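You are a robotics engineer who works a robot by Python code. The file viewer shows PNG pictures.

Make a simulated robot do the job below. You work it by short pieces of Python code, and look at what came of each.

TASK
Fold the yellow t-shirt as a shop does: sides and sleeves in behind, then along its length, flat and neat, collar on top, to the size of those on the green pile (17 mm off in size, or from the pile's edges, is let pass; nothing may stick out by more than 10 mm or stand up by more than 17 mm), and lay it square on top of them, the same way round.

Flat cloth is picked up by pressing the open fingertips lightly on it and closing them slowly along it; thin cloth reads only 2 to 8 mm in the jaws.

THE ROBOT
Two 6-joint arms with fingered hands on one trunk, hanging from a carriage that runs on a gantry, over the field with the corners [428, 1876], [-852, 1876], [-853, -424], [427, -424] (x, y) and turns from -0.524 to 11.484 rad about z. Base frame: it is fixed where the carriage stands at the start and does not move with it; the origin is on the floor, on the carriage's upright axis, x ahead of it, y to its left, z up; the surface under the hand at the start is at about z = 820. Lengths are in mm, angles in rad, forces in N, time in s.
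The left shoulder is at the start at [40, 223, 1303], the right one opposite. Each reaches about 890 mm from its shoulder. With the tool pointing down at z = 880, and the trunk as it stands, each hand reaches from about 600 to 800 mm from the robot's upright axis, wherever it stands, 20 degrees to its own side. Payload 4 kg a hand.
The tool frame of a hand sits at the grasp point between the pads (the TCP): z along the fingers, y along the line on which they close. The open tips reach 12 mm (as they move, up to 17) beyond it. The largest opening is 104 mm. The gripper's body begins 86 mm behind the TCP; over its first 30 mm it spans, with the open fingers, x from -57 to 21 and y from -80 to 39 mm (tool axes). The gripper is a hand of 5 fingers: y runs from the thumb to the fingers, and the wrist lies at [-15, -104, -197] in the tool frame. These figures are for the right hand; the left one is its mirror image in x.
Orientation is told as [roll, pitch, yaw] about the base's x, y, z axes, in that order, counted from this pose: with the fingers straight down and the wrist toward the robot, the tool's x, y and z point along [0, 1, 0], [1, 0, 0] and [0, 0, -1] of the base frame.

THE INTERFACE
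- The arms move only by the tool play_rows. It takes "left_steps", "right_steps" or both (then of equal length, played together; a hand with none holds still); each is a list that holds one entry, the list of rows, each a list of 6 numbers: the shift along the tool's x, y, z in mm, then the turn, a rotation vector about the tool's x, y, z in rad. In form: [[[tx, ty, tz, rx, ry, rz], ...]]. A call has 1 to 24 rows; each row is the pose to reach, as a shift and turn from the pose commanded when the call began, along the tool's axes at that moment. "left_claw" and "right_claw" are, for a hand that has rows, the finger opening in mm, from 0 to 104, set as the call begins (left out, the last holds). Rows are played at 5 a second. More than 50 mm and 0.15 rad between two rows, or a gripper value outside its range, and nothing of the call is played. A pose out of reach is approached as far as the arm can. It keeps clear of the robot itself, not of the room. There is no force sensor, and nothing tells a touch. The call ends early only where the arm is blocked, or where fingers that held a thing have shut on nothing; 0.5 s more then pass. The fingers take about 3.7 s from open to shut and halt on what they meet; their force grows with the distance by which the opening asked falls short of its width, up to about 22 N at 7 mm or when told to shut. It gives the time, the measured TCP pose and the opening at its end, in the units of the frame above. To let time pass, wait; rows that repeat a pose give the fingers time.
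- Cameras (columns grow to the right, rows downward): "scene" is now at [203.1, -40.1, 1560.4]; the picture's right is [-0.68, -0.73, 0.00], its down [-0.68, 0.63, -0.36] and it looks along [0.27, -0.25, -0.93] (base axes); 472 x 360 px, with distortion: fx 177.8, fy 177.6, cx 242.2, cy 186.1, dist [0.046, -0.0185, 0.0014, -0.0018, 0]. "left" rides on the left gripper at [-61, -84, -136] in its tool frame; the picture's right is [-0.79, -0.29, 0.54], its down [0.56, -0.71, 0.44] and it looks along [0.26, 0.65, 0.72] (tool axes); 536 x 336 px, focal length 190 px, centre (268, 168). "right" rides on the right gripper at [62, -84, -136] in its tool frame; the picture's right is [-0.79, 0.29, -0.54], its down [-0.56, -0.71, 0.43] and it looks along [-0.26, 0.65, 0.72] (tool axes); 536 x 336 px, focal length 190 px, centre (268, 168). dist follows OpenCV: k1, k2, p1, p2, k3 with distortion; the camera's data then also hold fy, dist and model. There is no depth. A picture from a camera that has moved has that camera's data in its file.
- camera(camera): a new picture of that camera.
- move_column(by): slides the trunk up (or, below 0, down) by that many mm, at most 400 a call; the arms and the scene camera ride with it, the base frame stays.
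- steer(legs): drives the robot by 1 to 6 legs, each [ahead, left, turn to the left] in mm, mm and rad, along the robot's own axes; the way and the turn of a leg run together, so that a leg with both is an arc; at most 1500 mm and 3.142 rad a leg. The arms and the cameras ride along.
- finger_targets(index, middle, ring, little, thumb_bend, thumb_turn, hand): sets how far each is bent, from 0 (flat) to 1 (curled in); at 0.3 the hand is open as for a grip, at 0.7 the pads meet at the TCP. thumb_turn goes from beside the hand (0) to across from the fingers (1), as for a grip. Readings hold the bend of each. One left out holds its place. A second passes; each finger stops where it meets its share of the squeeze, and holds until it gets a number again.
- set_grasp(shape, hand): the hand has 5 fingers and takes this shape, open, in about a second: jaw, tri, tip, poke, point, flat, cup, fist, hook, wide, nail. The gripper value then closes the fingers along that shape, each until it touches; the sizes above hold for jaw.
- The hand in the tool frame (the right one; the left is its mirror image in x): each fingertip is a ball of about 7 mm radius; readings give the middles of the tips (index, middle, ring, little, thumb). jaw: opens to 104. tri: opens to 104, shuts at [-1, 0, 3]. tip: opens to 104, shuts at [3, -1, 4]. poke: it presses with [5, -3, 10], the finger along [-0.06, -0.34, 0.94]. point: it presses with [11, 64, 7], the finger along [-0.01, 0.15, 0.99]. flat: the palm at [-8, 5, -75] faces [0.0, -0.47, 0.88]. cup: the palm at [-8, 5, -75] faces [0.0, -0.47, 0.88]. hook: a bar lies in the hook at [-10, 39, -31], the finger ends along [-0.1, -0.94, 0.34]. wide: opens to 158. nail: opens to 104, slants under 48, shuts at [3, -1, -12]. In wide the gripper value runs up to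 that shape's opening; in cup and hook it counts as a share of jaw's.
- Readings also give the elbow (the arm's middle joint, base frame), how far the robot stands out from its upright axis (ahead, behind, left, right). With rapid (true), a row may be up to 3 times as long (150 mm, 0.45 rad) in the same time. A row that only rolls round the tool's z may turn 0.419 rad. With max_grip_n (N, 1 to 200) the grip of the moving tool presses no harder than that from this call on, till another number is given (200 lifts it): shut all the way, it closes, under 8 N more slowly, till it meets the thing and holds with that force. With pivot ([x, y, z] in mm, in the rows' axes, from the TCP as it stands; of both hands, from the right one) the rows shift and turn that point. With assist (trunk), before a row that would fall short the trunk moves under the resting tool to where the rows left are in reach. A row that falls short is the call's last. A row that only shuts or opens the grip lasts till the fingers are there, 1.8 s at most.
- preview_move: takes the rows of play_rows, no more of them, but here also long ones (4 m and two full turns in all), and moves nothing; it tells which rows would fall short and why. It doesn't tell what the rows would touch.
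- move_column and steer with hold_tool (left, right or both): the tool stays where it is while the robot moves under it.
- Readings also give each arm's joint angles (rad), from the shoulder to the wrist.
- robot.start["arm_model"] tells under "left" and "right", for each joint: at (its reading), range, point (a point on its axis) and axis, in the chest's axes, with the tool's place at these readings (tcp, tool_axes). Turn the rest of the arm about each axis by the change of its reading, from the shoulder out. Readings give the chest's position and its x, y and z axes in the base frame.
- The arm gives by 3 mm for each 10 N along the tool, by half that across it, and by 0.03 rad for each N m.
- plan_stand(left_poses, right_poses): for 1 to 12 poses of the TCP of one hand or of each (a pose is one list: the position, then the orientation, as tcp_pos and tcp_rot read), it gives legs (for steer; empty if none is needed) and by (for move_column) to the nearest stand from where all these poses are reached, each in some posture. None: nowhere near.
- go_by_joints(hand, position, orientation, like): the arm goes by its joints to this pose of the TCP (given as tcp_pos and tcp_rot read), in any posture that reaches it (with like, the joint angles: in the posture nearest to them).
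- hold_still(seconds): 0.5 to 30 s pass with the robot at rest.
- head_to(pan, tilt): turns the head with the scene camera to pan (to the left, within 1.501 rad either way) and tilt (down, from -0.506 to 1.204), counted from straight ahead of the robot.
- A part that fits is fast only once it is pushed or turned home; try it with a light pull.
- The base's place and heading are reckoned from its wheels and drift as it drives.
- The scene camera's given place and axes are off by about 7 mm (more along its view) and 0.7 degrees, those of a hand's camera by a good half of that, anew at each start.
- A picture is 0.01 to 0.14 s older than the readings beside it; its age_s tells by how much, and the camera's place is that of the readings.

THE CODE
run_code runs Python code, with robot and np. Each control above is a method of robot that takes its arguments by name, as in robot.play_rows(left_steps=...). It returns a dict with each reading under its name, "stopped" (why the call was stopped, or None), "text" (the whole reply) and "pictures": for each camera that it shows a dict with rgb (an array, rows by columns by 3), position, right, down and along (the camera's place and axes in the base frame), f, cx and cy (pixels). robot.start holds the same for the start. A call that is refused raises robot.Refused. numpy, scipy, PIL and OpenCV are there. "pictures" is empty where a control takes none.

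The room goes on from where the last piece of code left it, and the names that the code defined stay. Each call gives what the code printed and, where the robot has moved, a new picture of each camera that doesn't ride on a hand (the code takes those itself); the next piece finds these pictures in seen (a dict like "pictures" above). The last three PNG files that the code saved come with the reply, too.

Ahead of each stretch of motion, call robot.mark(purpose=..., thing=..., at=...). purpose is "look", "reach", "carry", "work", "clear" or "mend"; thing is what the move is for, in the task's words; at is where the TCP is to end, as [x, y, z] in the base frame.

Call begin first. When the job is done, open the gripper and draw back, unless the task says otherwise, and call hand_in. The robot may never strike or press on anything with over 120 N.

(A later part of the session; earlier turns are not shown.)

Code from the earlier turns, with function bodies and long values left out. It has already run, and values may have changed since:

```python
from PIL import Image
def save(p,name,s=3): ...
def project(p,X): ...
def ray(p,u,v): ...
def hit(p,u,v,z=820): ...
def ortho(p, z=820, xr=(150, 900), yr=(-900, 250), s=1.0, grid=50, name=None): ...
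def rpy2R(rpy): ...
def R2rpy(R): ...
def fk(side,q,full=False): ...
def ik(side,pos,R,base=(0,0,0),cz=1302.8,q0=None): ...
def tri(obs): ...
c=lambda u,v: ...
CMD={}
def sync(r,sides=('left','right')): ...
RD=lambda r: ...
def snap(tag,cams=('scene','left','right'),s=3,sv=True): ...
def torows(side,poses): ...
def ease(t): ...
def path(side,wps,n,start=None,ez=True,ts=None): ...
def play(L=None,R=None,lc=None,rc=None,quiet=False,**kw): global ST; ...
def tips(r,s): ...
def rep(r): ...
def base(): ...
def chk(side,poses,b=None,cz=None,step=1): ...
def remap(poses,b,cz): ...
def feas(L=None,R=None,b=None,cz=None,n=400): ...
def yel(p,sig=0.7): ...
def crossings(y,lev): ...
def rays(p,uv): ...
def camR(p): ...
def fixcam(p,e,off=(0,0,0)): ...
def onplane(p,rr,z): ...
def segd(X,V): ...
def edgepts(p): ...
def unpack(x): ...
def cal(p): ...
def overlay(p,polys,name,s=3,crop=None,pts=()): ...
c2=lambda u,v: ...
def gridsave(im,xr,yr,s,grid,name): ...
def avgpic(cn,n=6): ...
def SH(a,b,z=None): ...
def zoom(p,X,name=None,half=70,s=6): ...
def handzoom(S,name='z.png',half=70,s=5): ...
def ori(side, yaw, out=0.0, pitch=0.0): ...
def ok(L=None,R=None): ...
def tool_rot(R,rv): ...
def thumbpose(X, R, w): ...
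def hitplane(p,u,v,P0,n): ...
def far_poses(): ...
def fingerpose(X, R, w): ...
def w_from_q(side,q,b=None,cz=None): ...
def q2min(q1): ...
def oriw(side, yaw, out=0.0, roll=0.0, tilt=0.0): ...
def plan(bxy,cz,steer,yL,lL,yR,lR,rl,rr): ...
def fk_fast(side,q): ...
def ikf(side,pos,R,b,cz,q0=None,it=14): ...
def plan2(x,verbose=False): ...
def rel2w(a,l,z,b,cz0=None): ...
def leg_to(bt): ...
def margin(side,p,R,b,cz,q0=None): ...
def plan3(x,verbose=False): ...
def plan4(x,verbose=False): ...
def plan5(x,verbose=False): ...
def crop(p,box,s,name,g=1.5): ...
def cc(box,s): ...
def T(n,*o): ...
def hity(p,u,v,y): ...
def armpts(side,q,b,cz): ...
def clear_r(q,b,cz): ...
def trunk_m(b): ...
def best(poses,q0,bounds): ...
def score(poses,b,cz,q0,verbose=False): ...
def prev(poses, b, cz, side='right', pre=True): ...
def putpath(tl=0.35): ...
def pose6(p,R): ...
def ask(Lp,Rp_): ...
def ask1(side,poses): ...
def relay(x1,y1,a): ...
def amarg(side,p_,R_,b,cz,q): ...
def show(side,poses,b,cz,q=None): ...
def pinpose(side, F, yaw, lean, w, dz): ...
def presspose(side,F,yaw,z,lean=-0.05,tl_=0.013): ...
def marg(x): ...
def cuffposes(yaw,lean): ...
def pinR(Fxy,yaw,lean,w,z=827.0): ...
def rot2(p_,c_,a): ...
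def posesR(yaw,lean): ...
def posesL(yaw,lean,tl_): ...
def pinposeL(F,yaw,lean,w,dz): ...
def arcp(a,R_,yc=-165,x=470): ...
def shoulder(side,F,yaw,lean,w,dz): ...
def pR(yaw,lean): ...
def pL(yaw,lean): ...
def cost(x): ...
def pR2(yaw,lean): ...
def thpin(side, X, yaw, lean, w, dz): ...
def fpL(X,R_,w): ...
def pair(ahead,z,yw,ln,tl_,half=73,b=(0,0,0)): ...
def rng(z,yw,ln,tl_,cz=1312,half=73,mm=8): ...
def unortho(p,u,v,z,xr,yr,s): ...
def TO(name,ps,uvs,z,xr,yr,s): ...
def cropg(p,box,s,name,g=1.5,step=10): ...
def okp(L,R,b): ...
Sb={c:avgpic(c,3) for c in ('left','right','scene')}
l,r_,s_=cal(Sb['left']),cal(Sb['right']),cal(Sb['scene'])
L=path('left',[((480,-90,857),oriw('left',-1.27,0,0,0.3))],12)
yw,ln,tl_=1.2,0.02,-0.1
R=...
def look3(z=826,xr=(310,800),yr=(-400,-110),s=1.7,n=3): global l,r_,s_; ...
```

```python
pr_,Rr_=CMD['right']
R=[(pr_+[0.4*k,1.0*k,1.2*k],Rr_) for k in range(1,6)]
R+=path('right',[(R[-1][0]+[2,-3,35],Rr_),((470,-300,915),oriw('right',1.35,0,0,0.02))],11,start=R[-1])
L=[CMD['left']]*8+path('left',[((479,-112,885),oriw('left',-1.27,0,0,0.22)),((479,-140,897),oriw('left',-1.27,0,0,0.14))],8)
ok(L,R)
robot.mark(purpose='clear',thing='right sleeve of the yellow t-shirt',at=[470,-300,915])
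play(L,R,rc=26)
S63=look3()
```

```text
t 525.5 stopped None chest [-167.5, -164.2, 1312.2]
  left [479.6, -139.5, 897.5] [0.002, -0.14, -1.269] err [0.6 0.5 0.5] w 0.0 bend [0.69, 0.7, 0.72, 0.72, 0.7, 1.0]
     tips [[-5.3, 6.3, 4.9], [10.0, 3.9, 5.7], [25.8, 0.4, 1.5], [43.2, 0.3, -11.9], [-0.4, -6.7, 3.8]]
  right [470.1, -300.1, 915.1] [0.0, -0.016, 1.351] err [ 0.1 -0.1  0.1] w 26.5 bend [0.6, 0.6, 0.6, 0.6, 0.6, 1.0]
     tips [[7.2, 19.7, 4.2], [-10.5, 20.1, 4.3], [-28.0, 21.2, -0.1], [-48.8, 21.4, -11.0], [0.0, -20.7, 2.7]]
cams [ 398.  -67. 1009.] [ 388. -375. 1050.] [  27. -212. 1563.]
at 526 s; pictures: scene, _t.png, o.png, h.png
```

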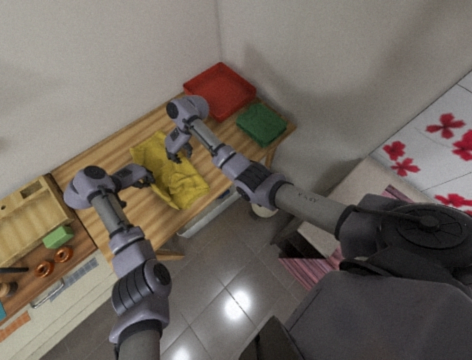

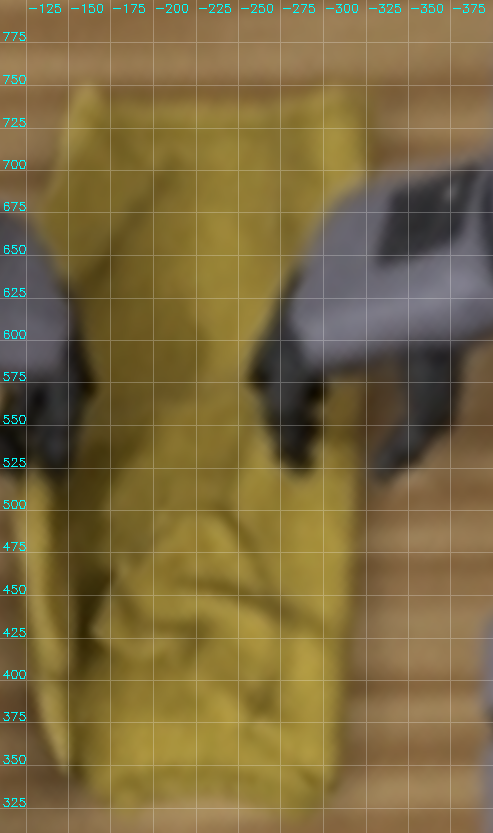

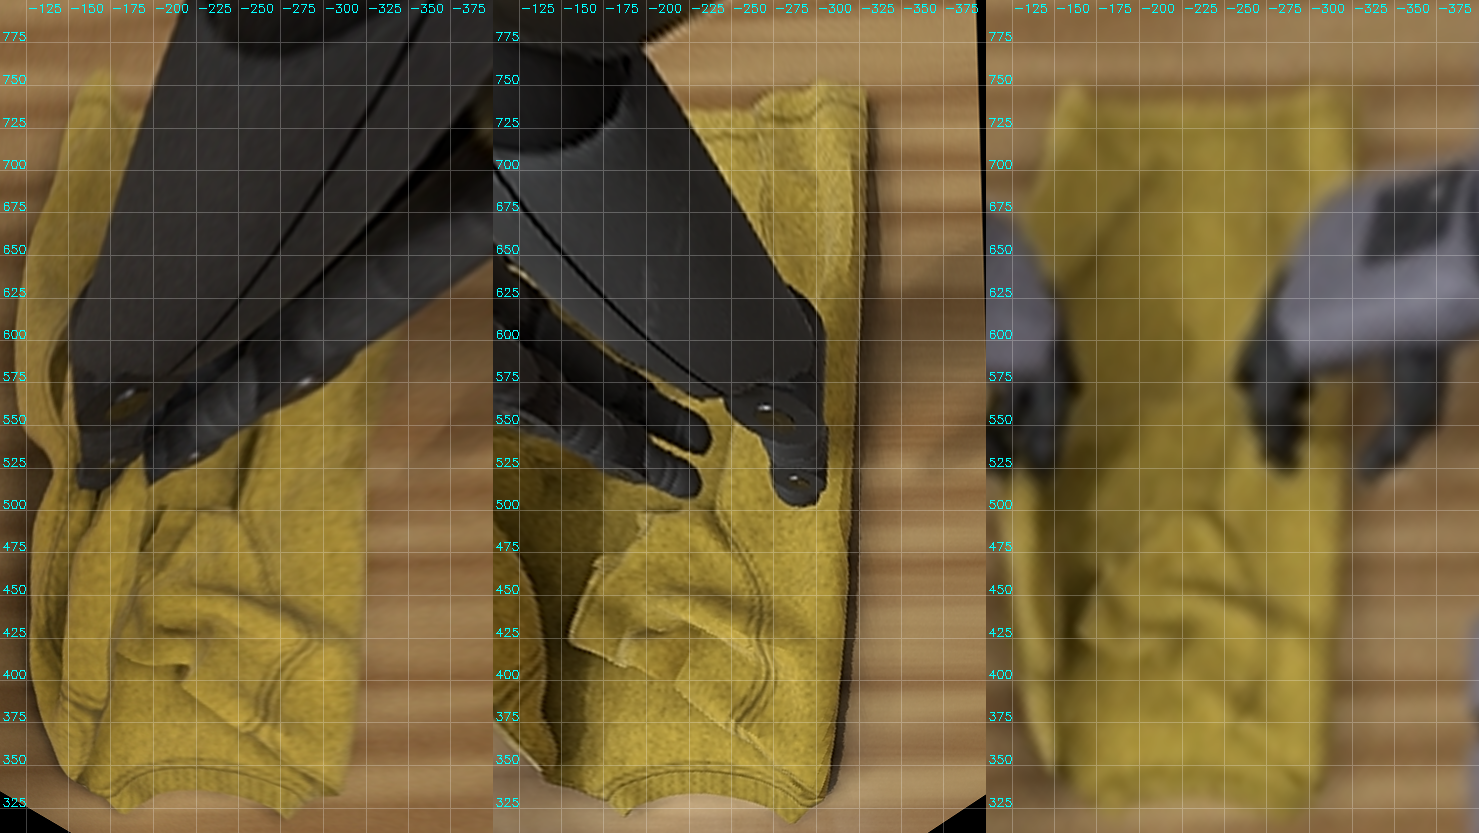

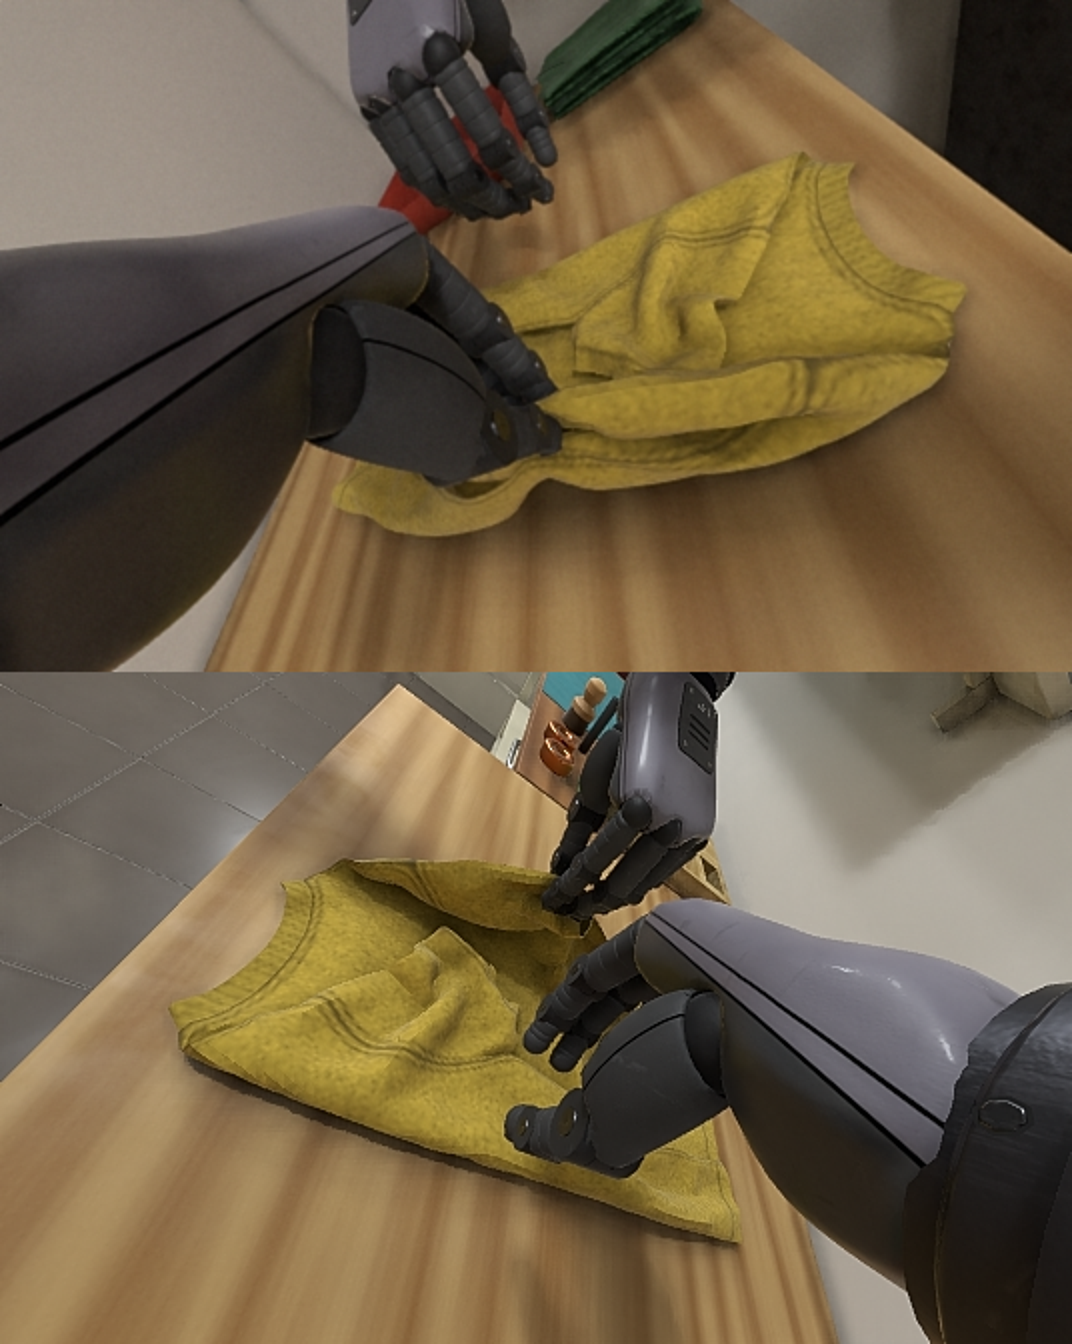

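```python
B=(-100,-255,0)
def pat(side,x,y,z,yaw=1.3,w=26,lean=0.11):
    R_=oriw(side,yaw if side=='right' else -yaw,lean,0,0.0)
    sg=-1 if side=='right' else 1
    mid=np.array([sg*10.0,w/2+7.2,4.3])   # middle fingertip
    return (np.array([x,y,z],float)-R_@mid,R_)
pp=pat('right',525,-312,828.5)
print(np.round(pp[0]))
print(okp([CMD['left']],[(pp[0]+[0,0,60],pp[1])],B))
La=path('left',[((482,-165,915),oriw('left',-1.3,0,0,0.1)),((484,-192,918),oriw('left',-1.32,0,0,0.06))],10)
print(okp(La,[pp]*10,B))
print(okp([(np.array([485,-245,846.]),oriw('left',-1.35,0,0,0.02))],[(np.array([500,-380,900.]),pp[1])],B))
```

```text
[ 510. -329.  834.]
OK
OK
OK
at 526 s; pictures: scene
```

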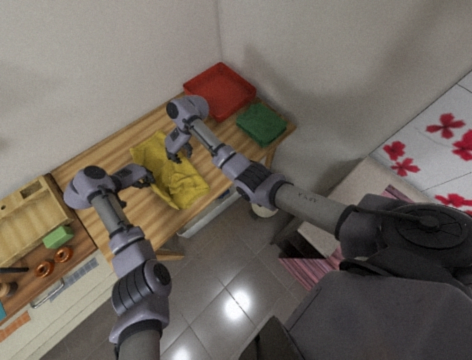

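```python
robot.mark(purpose='mend',thing='left side of the yellow t-shirt',at=[485,-243,846])
r=robot.steer(legs=[leg_to(B)],hold_tool='left'); ST=r; sync(r); print(base(),CMD['left'][0],CMD['right'][0])
R=path('right',[(pp[0]+[0,-3,35],pp[1]),pp],10)+[pp]*5
L=[CMD['left']]*3+path('left',[((482,-163,914),oriw('left',-1.3,0,0,0.1)),((484,-190,917),oriw('left',-1.32,0,0,0.06))],12)
ok(L,R); play(L,R)
S64=look3()
```

```text
(-97.8, -254.4, -0.003) [ 479.1 -140.5  896.9] [ 540.4 -388.9  914.8]
t 532.1 stopped None chest [-96.9, -254.6, 1312.2]
  left [484.5, -190.2, 917.1] [0.0, -0.063, -1.321] err [ 0.5 -0.2  0.1] w 0.0 bend [0.69, 0.7, 0.72, 0.72, 0.7, 1.0]
     tips [[-5.3, 6.3, 4.9], [10.0, 3.9, 5.7], [25.8, 0.4, 1.5], [43.2, 0.3, -11.9], [-0.4, -6.7, 3.8]]
  right [512.0, -328.9, 835.9] [0.103, -0.002, 1.302] err [1.5 0.  2. ] w 24.2 bend [0.6, 0.6, 0.6, 0.6, 0.6, 1.0]
     tips [[6.6, 19.8, 4.6], [-10.5, 20.1, 4.3], [-28.0, 21.2, -0.1], [-48.8, 21.4, -11.0], [0.0, -20.7, 2.7]]
cams [ 409. -121. 1036.] [ 441. -401.  978.] [  98. -302. 1563.]
at 532 s; pictures: scene, _t.png, o.png, h.png
```

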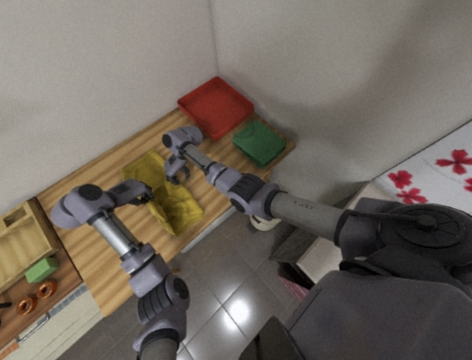

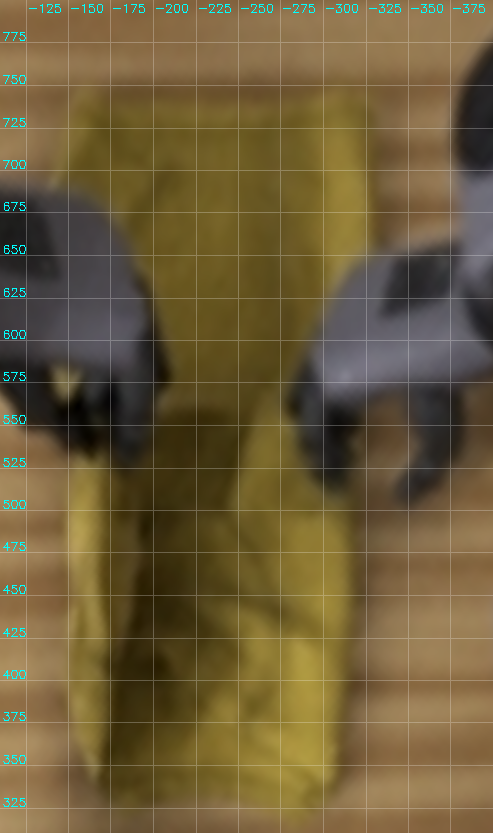

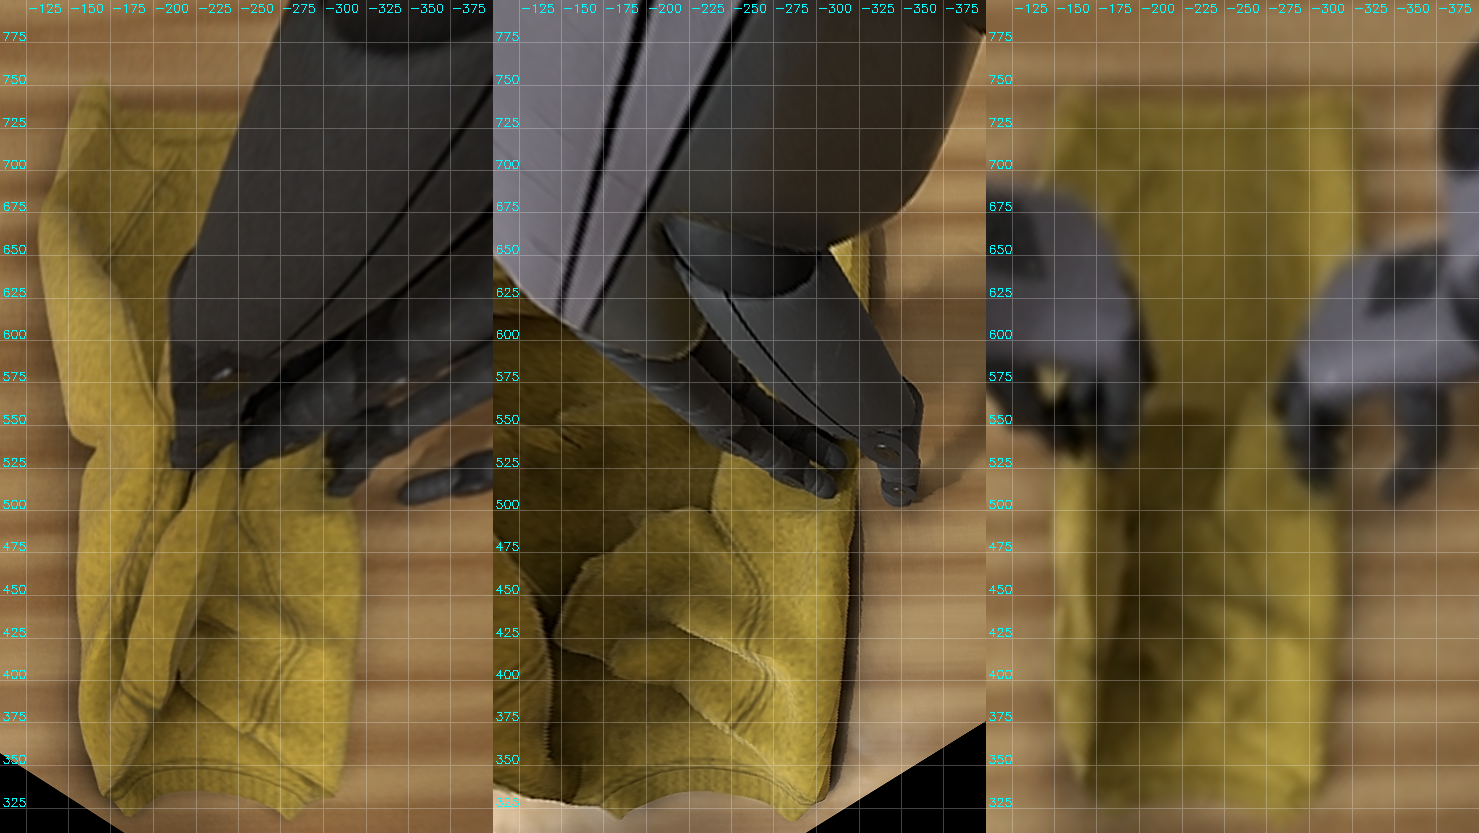

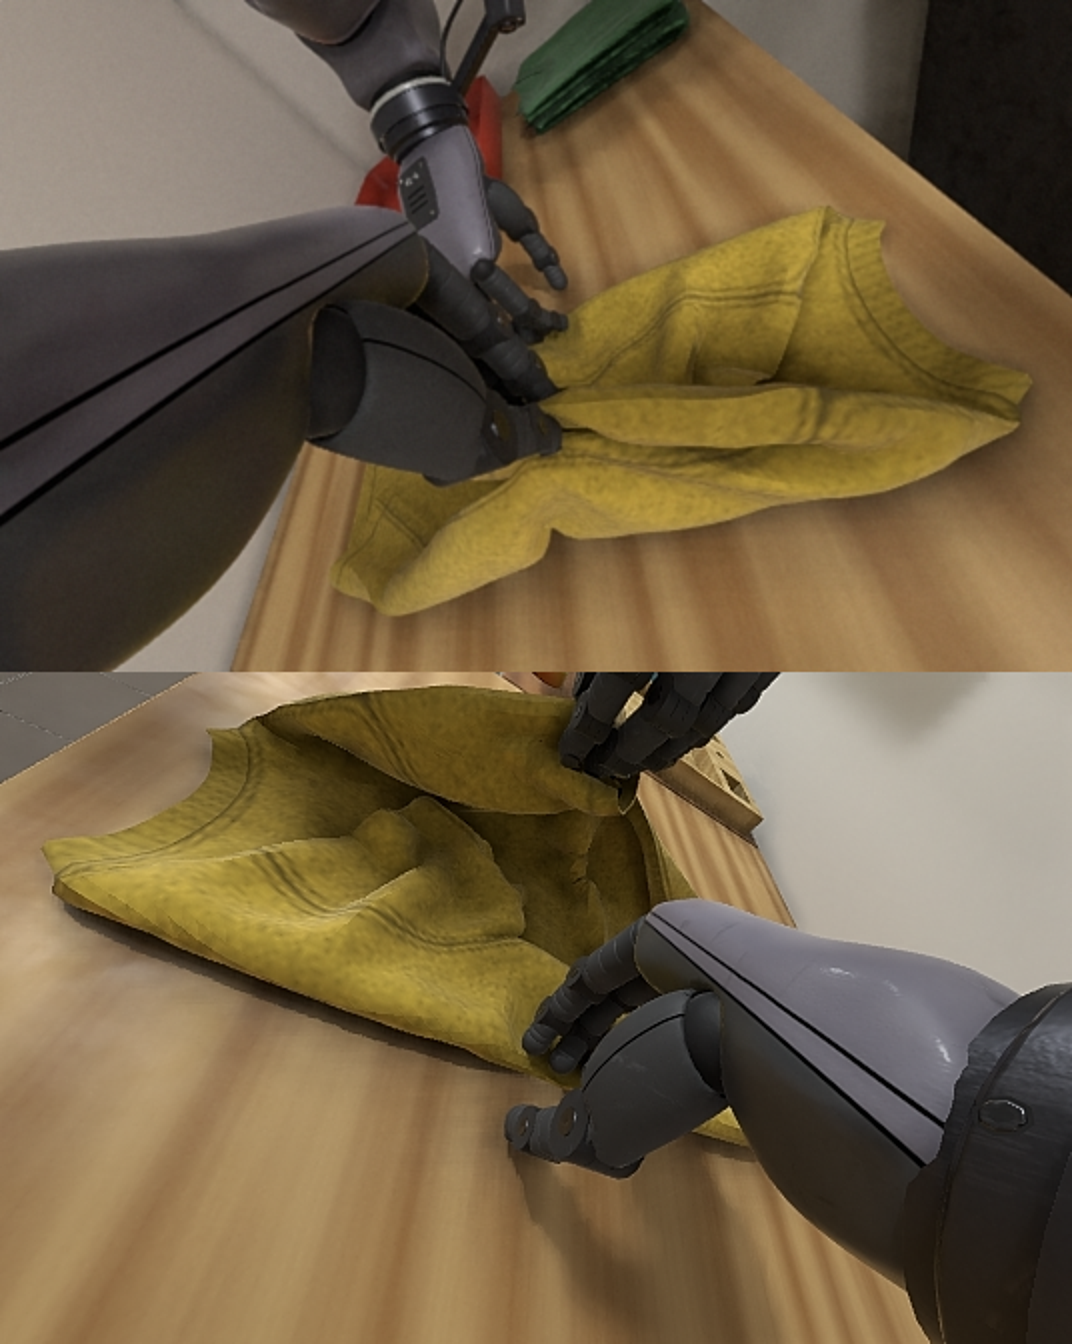

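```python
cropg(S64['left'],(150,215,330,320),7,'a.png',1.6)
cropg(S64['right'],(220,30,370,150),7,'b.png',2.3)
cropg(S63['left'],(150,215,330,300),7,'c.png',1.6)
```

```text
at 532 s; pictures: a.png, b.png, c.png
```

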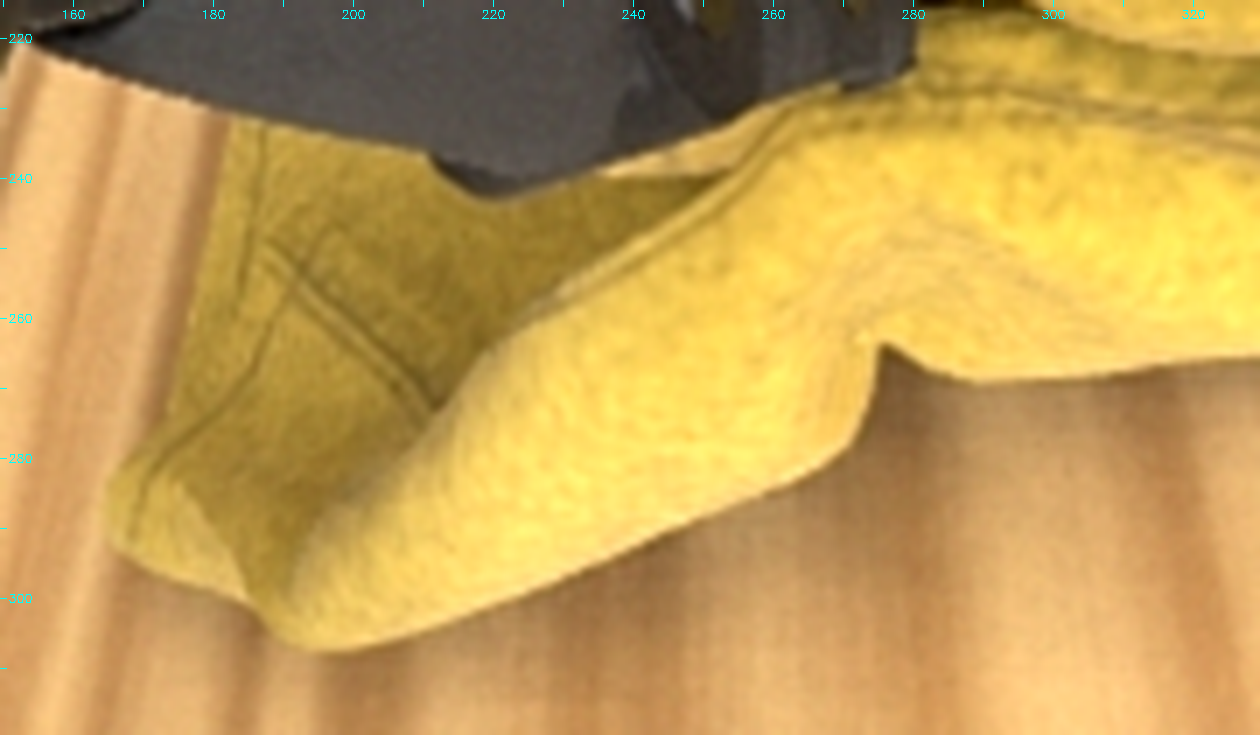

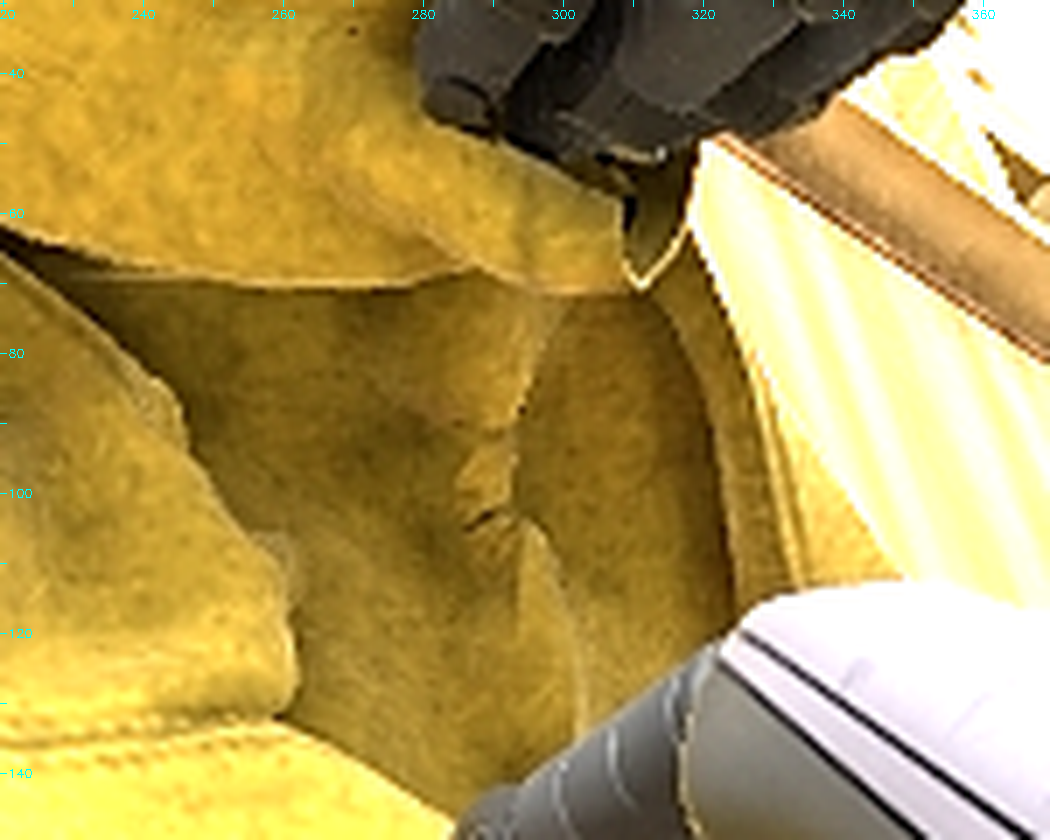

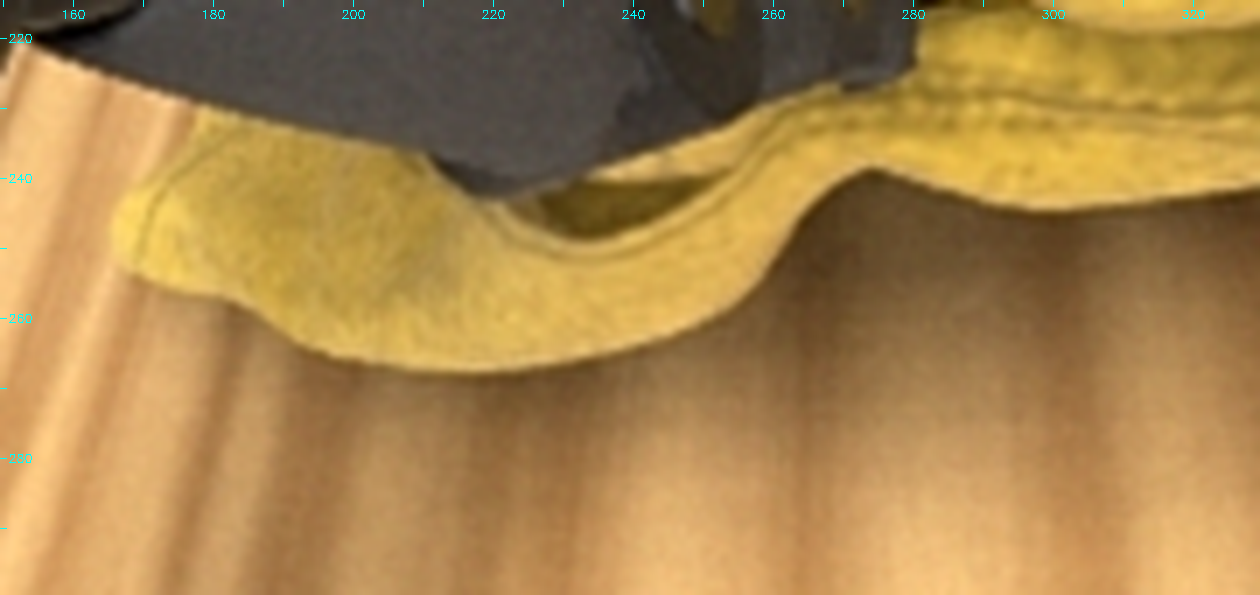

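```python
L=[CMD['left']]*2+path('left',[((484,-218,893),oriw('left',-1.34,0,0,0.04)),((484,-238,855),oriw('left',-1.35,0,0,0.02))],10)
pr_,Rr_=CMD['right']
R=path('right',[(pr_+[0,-2,30],Rr_),((500,-385,895),oriw('right',1.25,0.05,0,0.05))],9); R+=[R[-1]]*3
ok(L,R); play(L,R)
S65=look3()
```

```text
t 534.9 stopped None chest [-97.1, -254.5, 1312.2]
  left [484.6, -238.3, 854.6] [0.002, -0.023, -1.347] err [ 0.6 -0.3 -0.4] w 0.0 bend [0.69, 0.7, 0.72, 0.72, 0.7, 1.0]
     tips [[-5.3, 6.3, 4.9], [10.0, 3.9, 5.7], [25.8, 0.4, 1.5], [43.2, 0.3, -11.9], [-0.4, -6.7, 3.8]]
  right [499.9, -385.0, 895.0] [0.052, -0.051, 1.251] err [-0.1  0.   0. ] w 26.5 bend [0.6, 0.6, 0.6, 0.6, 0.6, 1.0]
     tips [[7.0, 20.4, 3.9], [-10.5, 20.1, 4.3], [-28.0, 21.2, -0.1], [-48.8, 21.4, -11.0], [0.0, -20.7, 2.7]]
cams [ 412. -173.  976.] [ 416. -458. 1030.] [  98. -302. 1563.]
at 535 s; pictures: scene, _t.png, o.png, h.png
```

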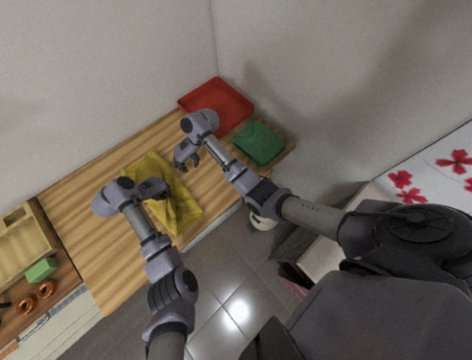

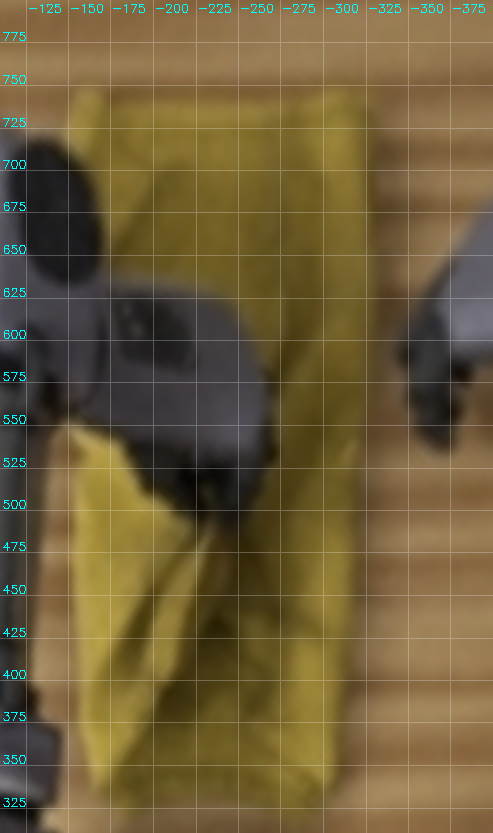

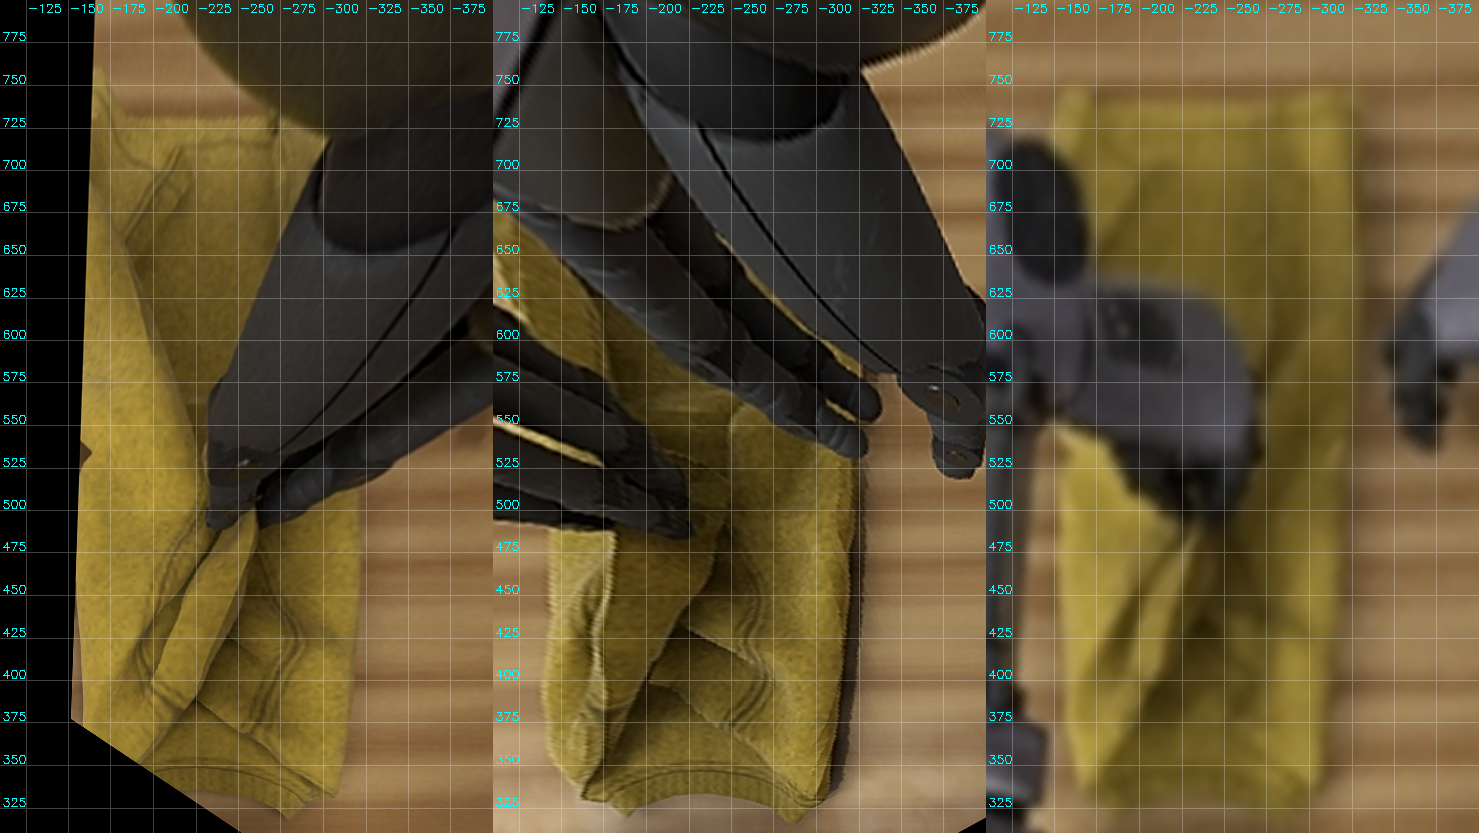

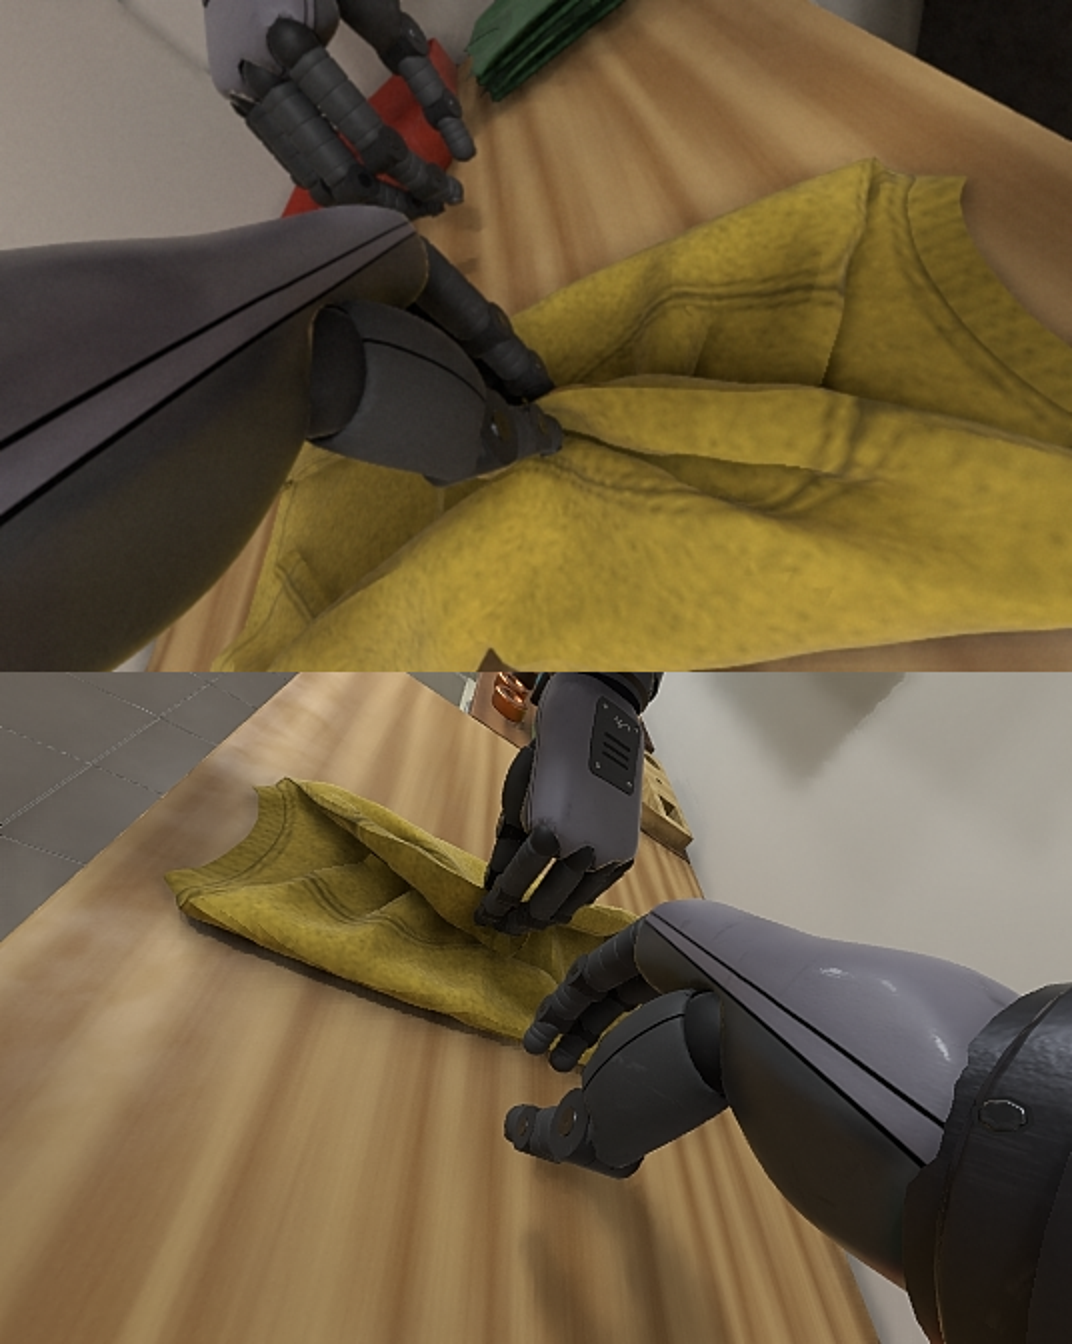

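```python
pl_,Rl_=CMD['left']
L=[(pl_+[0,0.3*k,0.8*k],Rl_) for k in range(1,6)]
L+=path('left',[(L[-1][0]+[0,3,25],Rl_),((495,-175,915),oriw('left',-1.3,0.05,0,0.03))],8,start=L[-1])
ok(L,None)
robot.mark(purpose='clear',thing='left sleeve of the yellow t-shirt',at=[495,-175,915])
play(L,None,lc=26)
S66=look3(z=830)
```

```text
t 538.6 stopped None chest [-97.1, -254.7, 1312.2]
  left [494.5, -175.5, 914.9] [-0.051, -0.033, -1.302] err [-0.5 -0.5 -0.1] w 25.7 bend [0.6, 0.59, 0.6, 0.6, 0.6, 1.0]
     tips [[-7.5, 19.8, 4.5], [9.7, 21.1, 3.7], [27.5, 21.1, 0.7], [48.6, 21.1, -12.2], [-0.2, -21.4, 3.0]]
  right [499.8, -385.2, 895.0] [0.052, -0.051, 1.251] err [-0.2 -0.2  0. ] w 26.5 bend [0.61, 0.6, 0.6, 0.6, 0.6, 1.0]
     tips [[7.0, 20.4, 3.9], [-10.5, 20.1, 4.3], [-28.0, 21.2, -0.1], [-48.8, 21.4, -11.0], [0.0, -20.7, 2.7]]
cams [ 425. -110. 1039.] [ 416. -458. 1030.] [  98. -302. 1563.]
at 539 s; pictures: scene, _t.png, o.png, h.png
```

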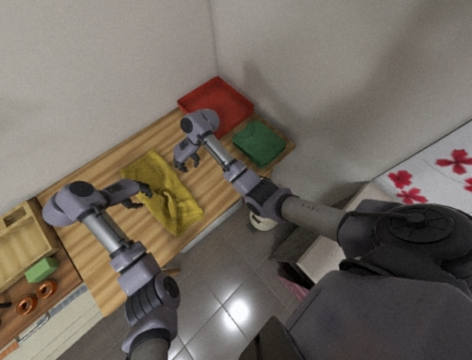

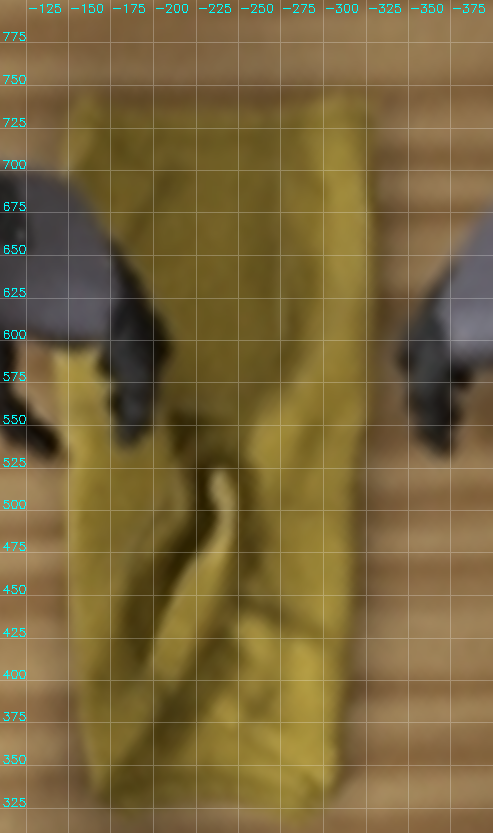

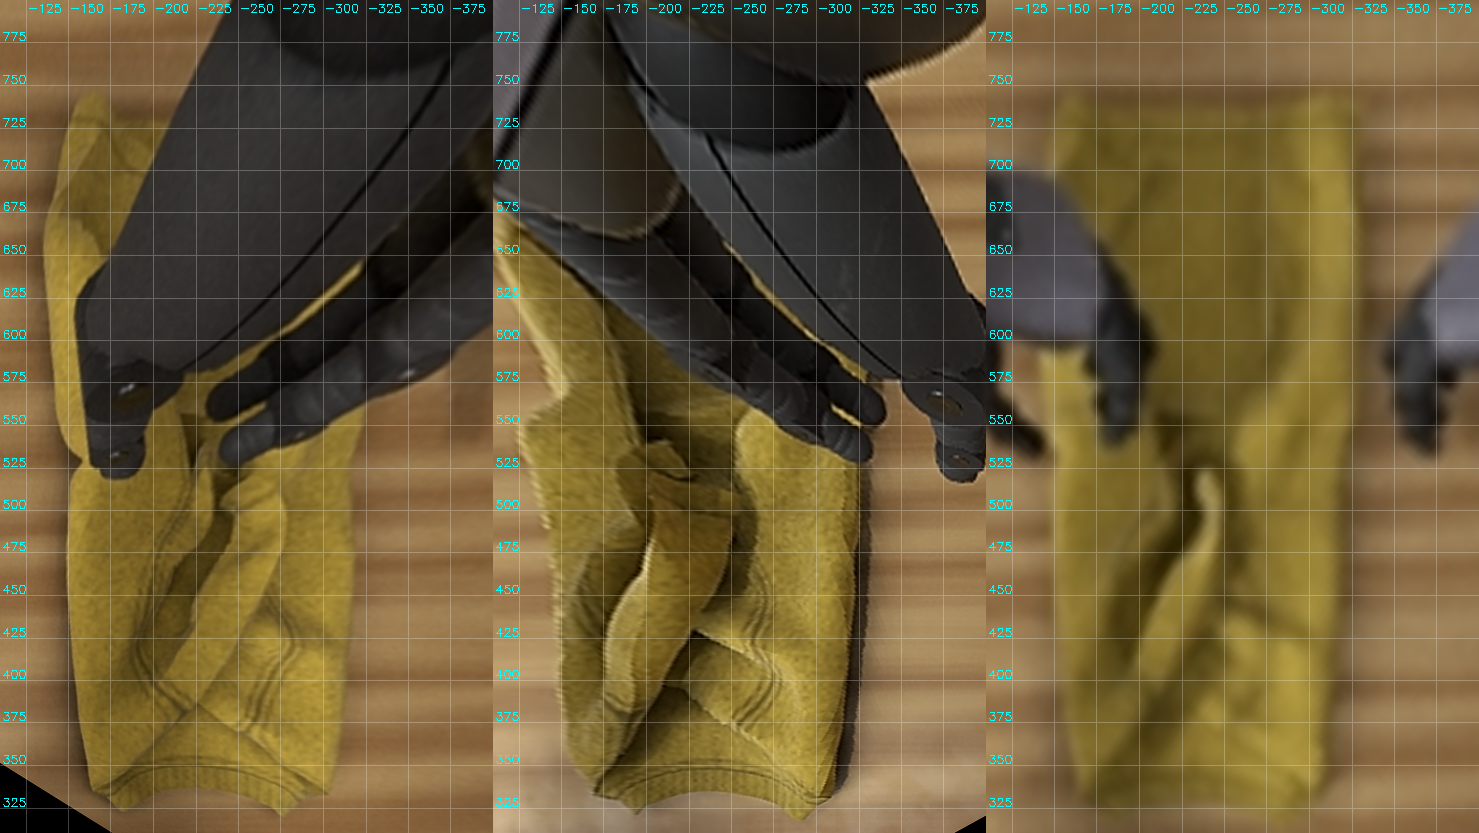

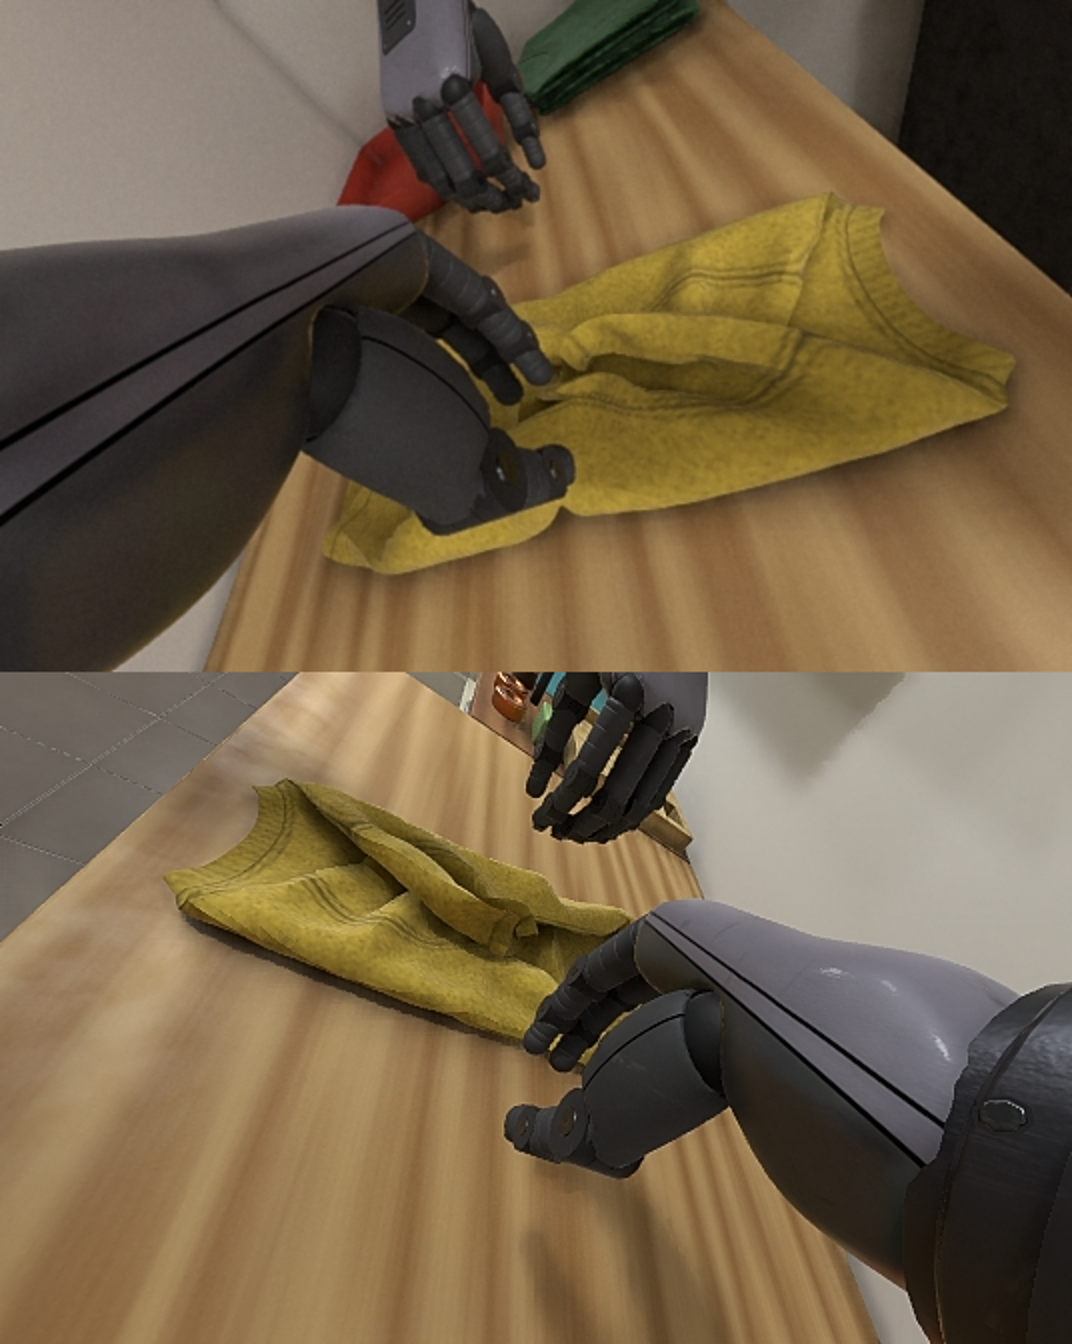

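```python
cropg(S66['left'],(250,130,420,230),7,'a.png',1.7)
cropg(S66['right'],(165,60,300,160),8,'b.png',2.0)
```

```text
at 539 s; pictures: a.png, b.png
```

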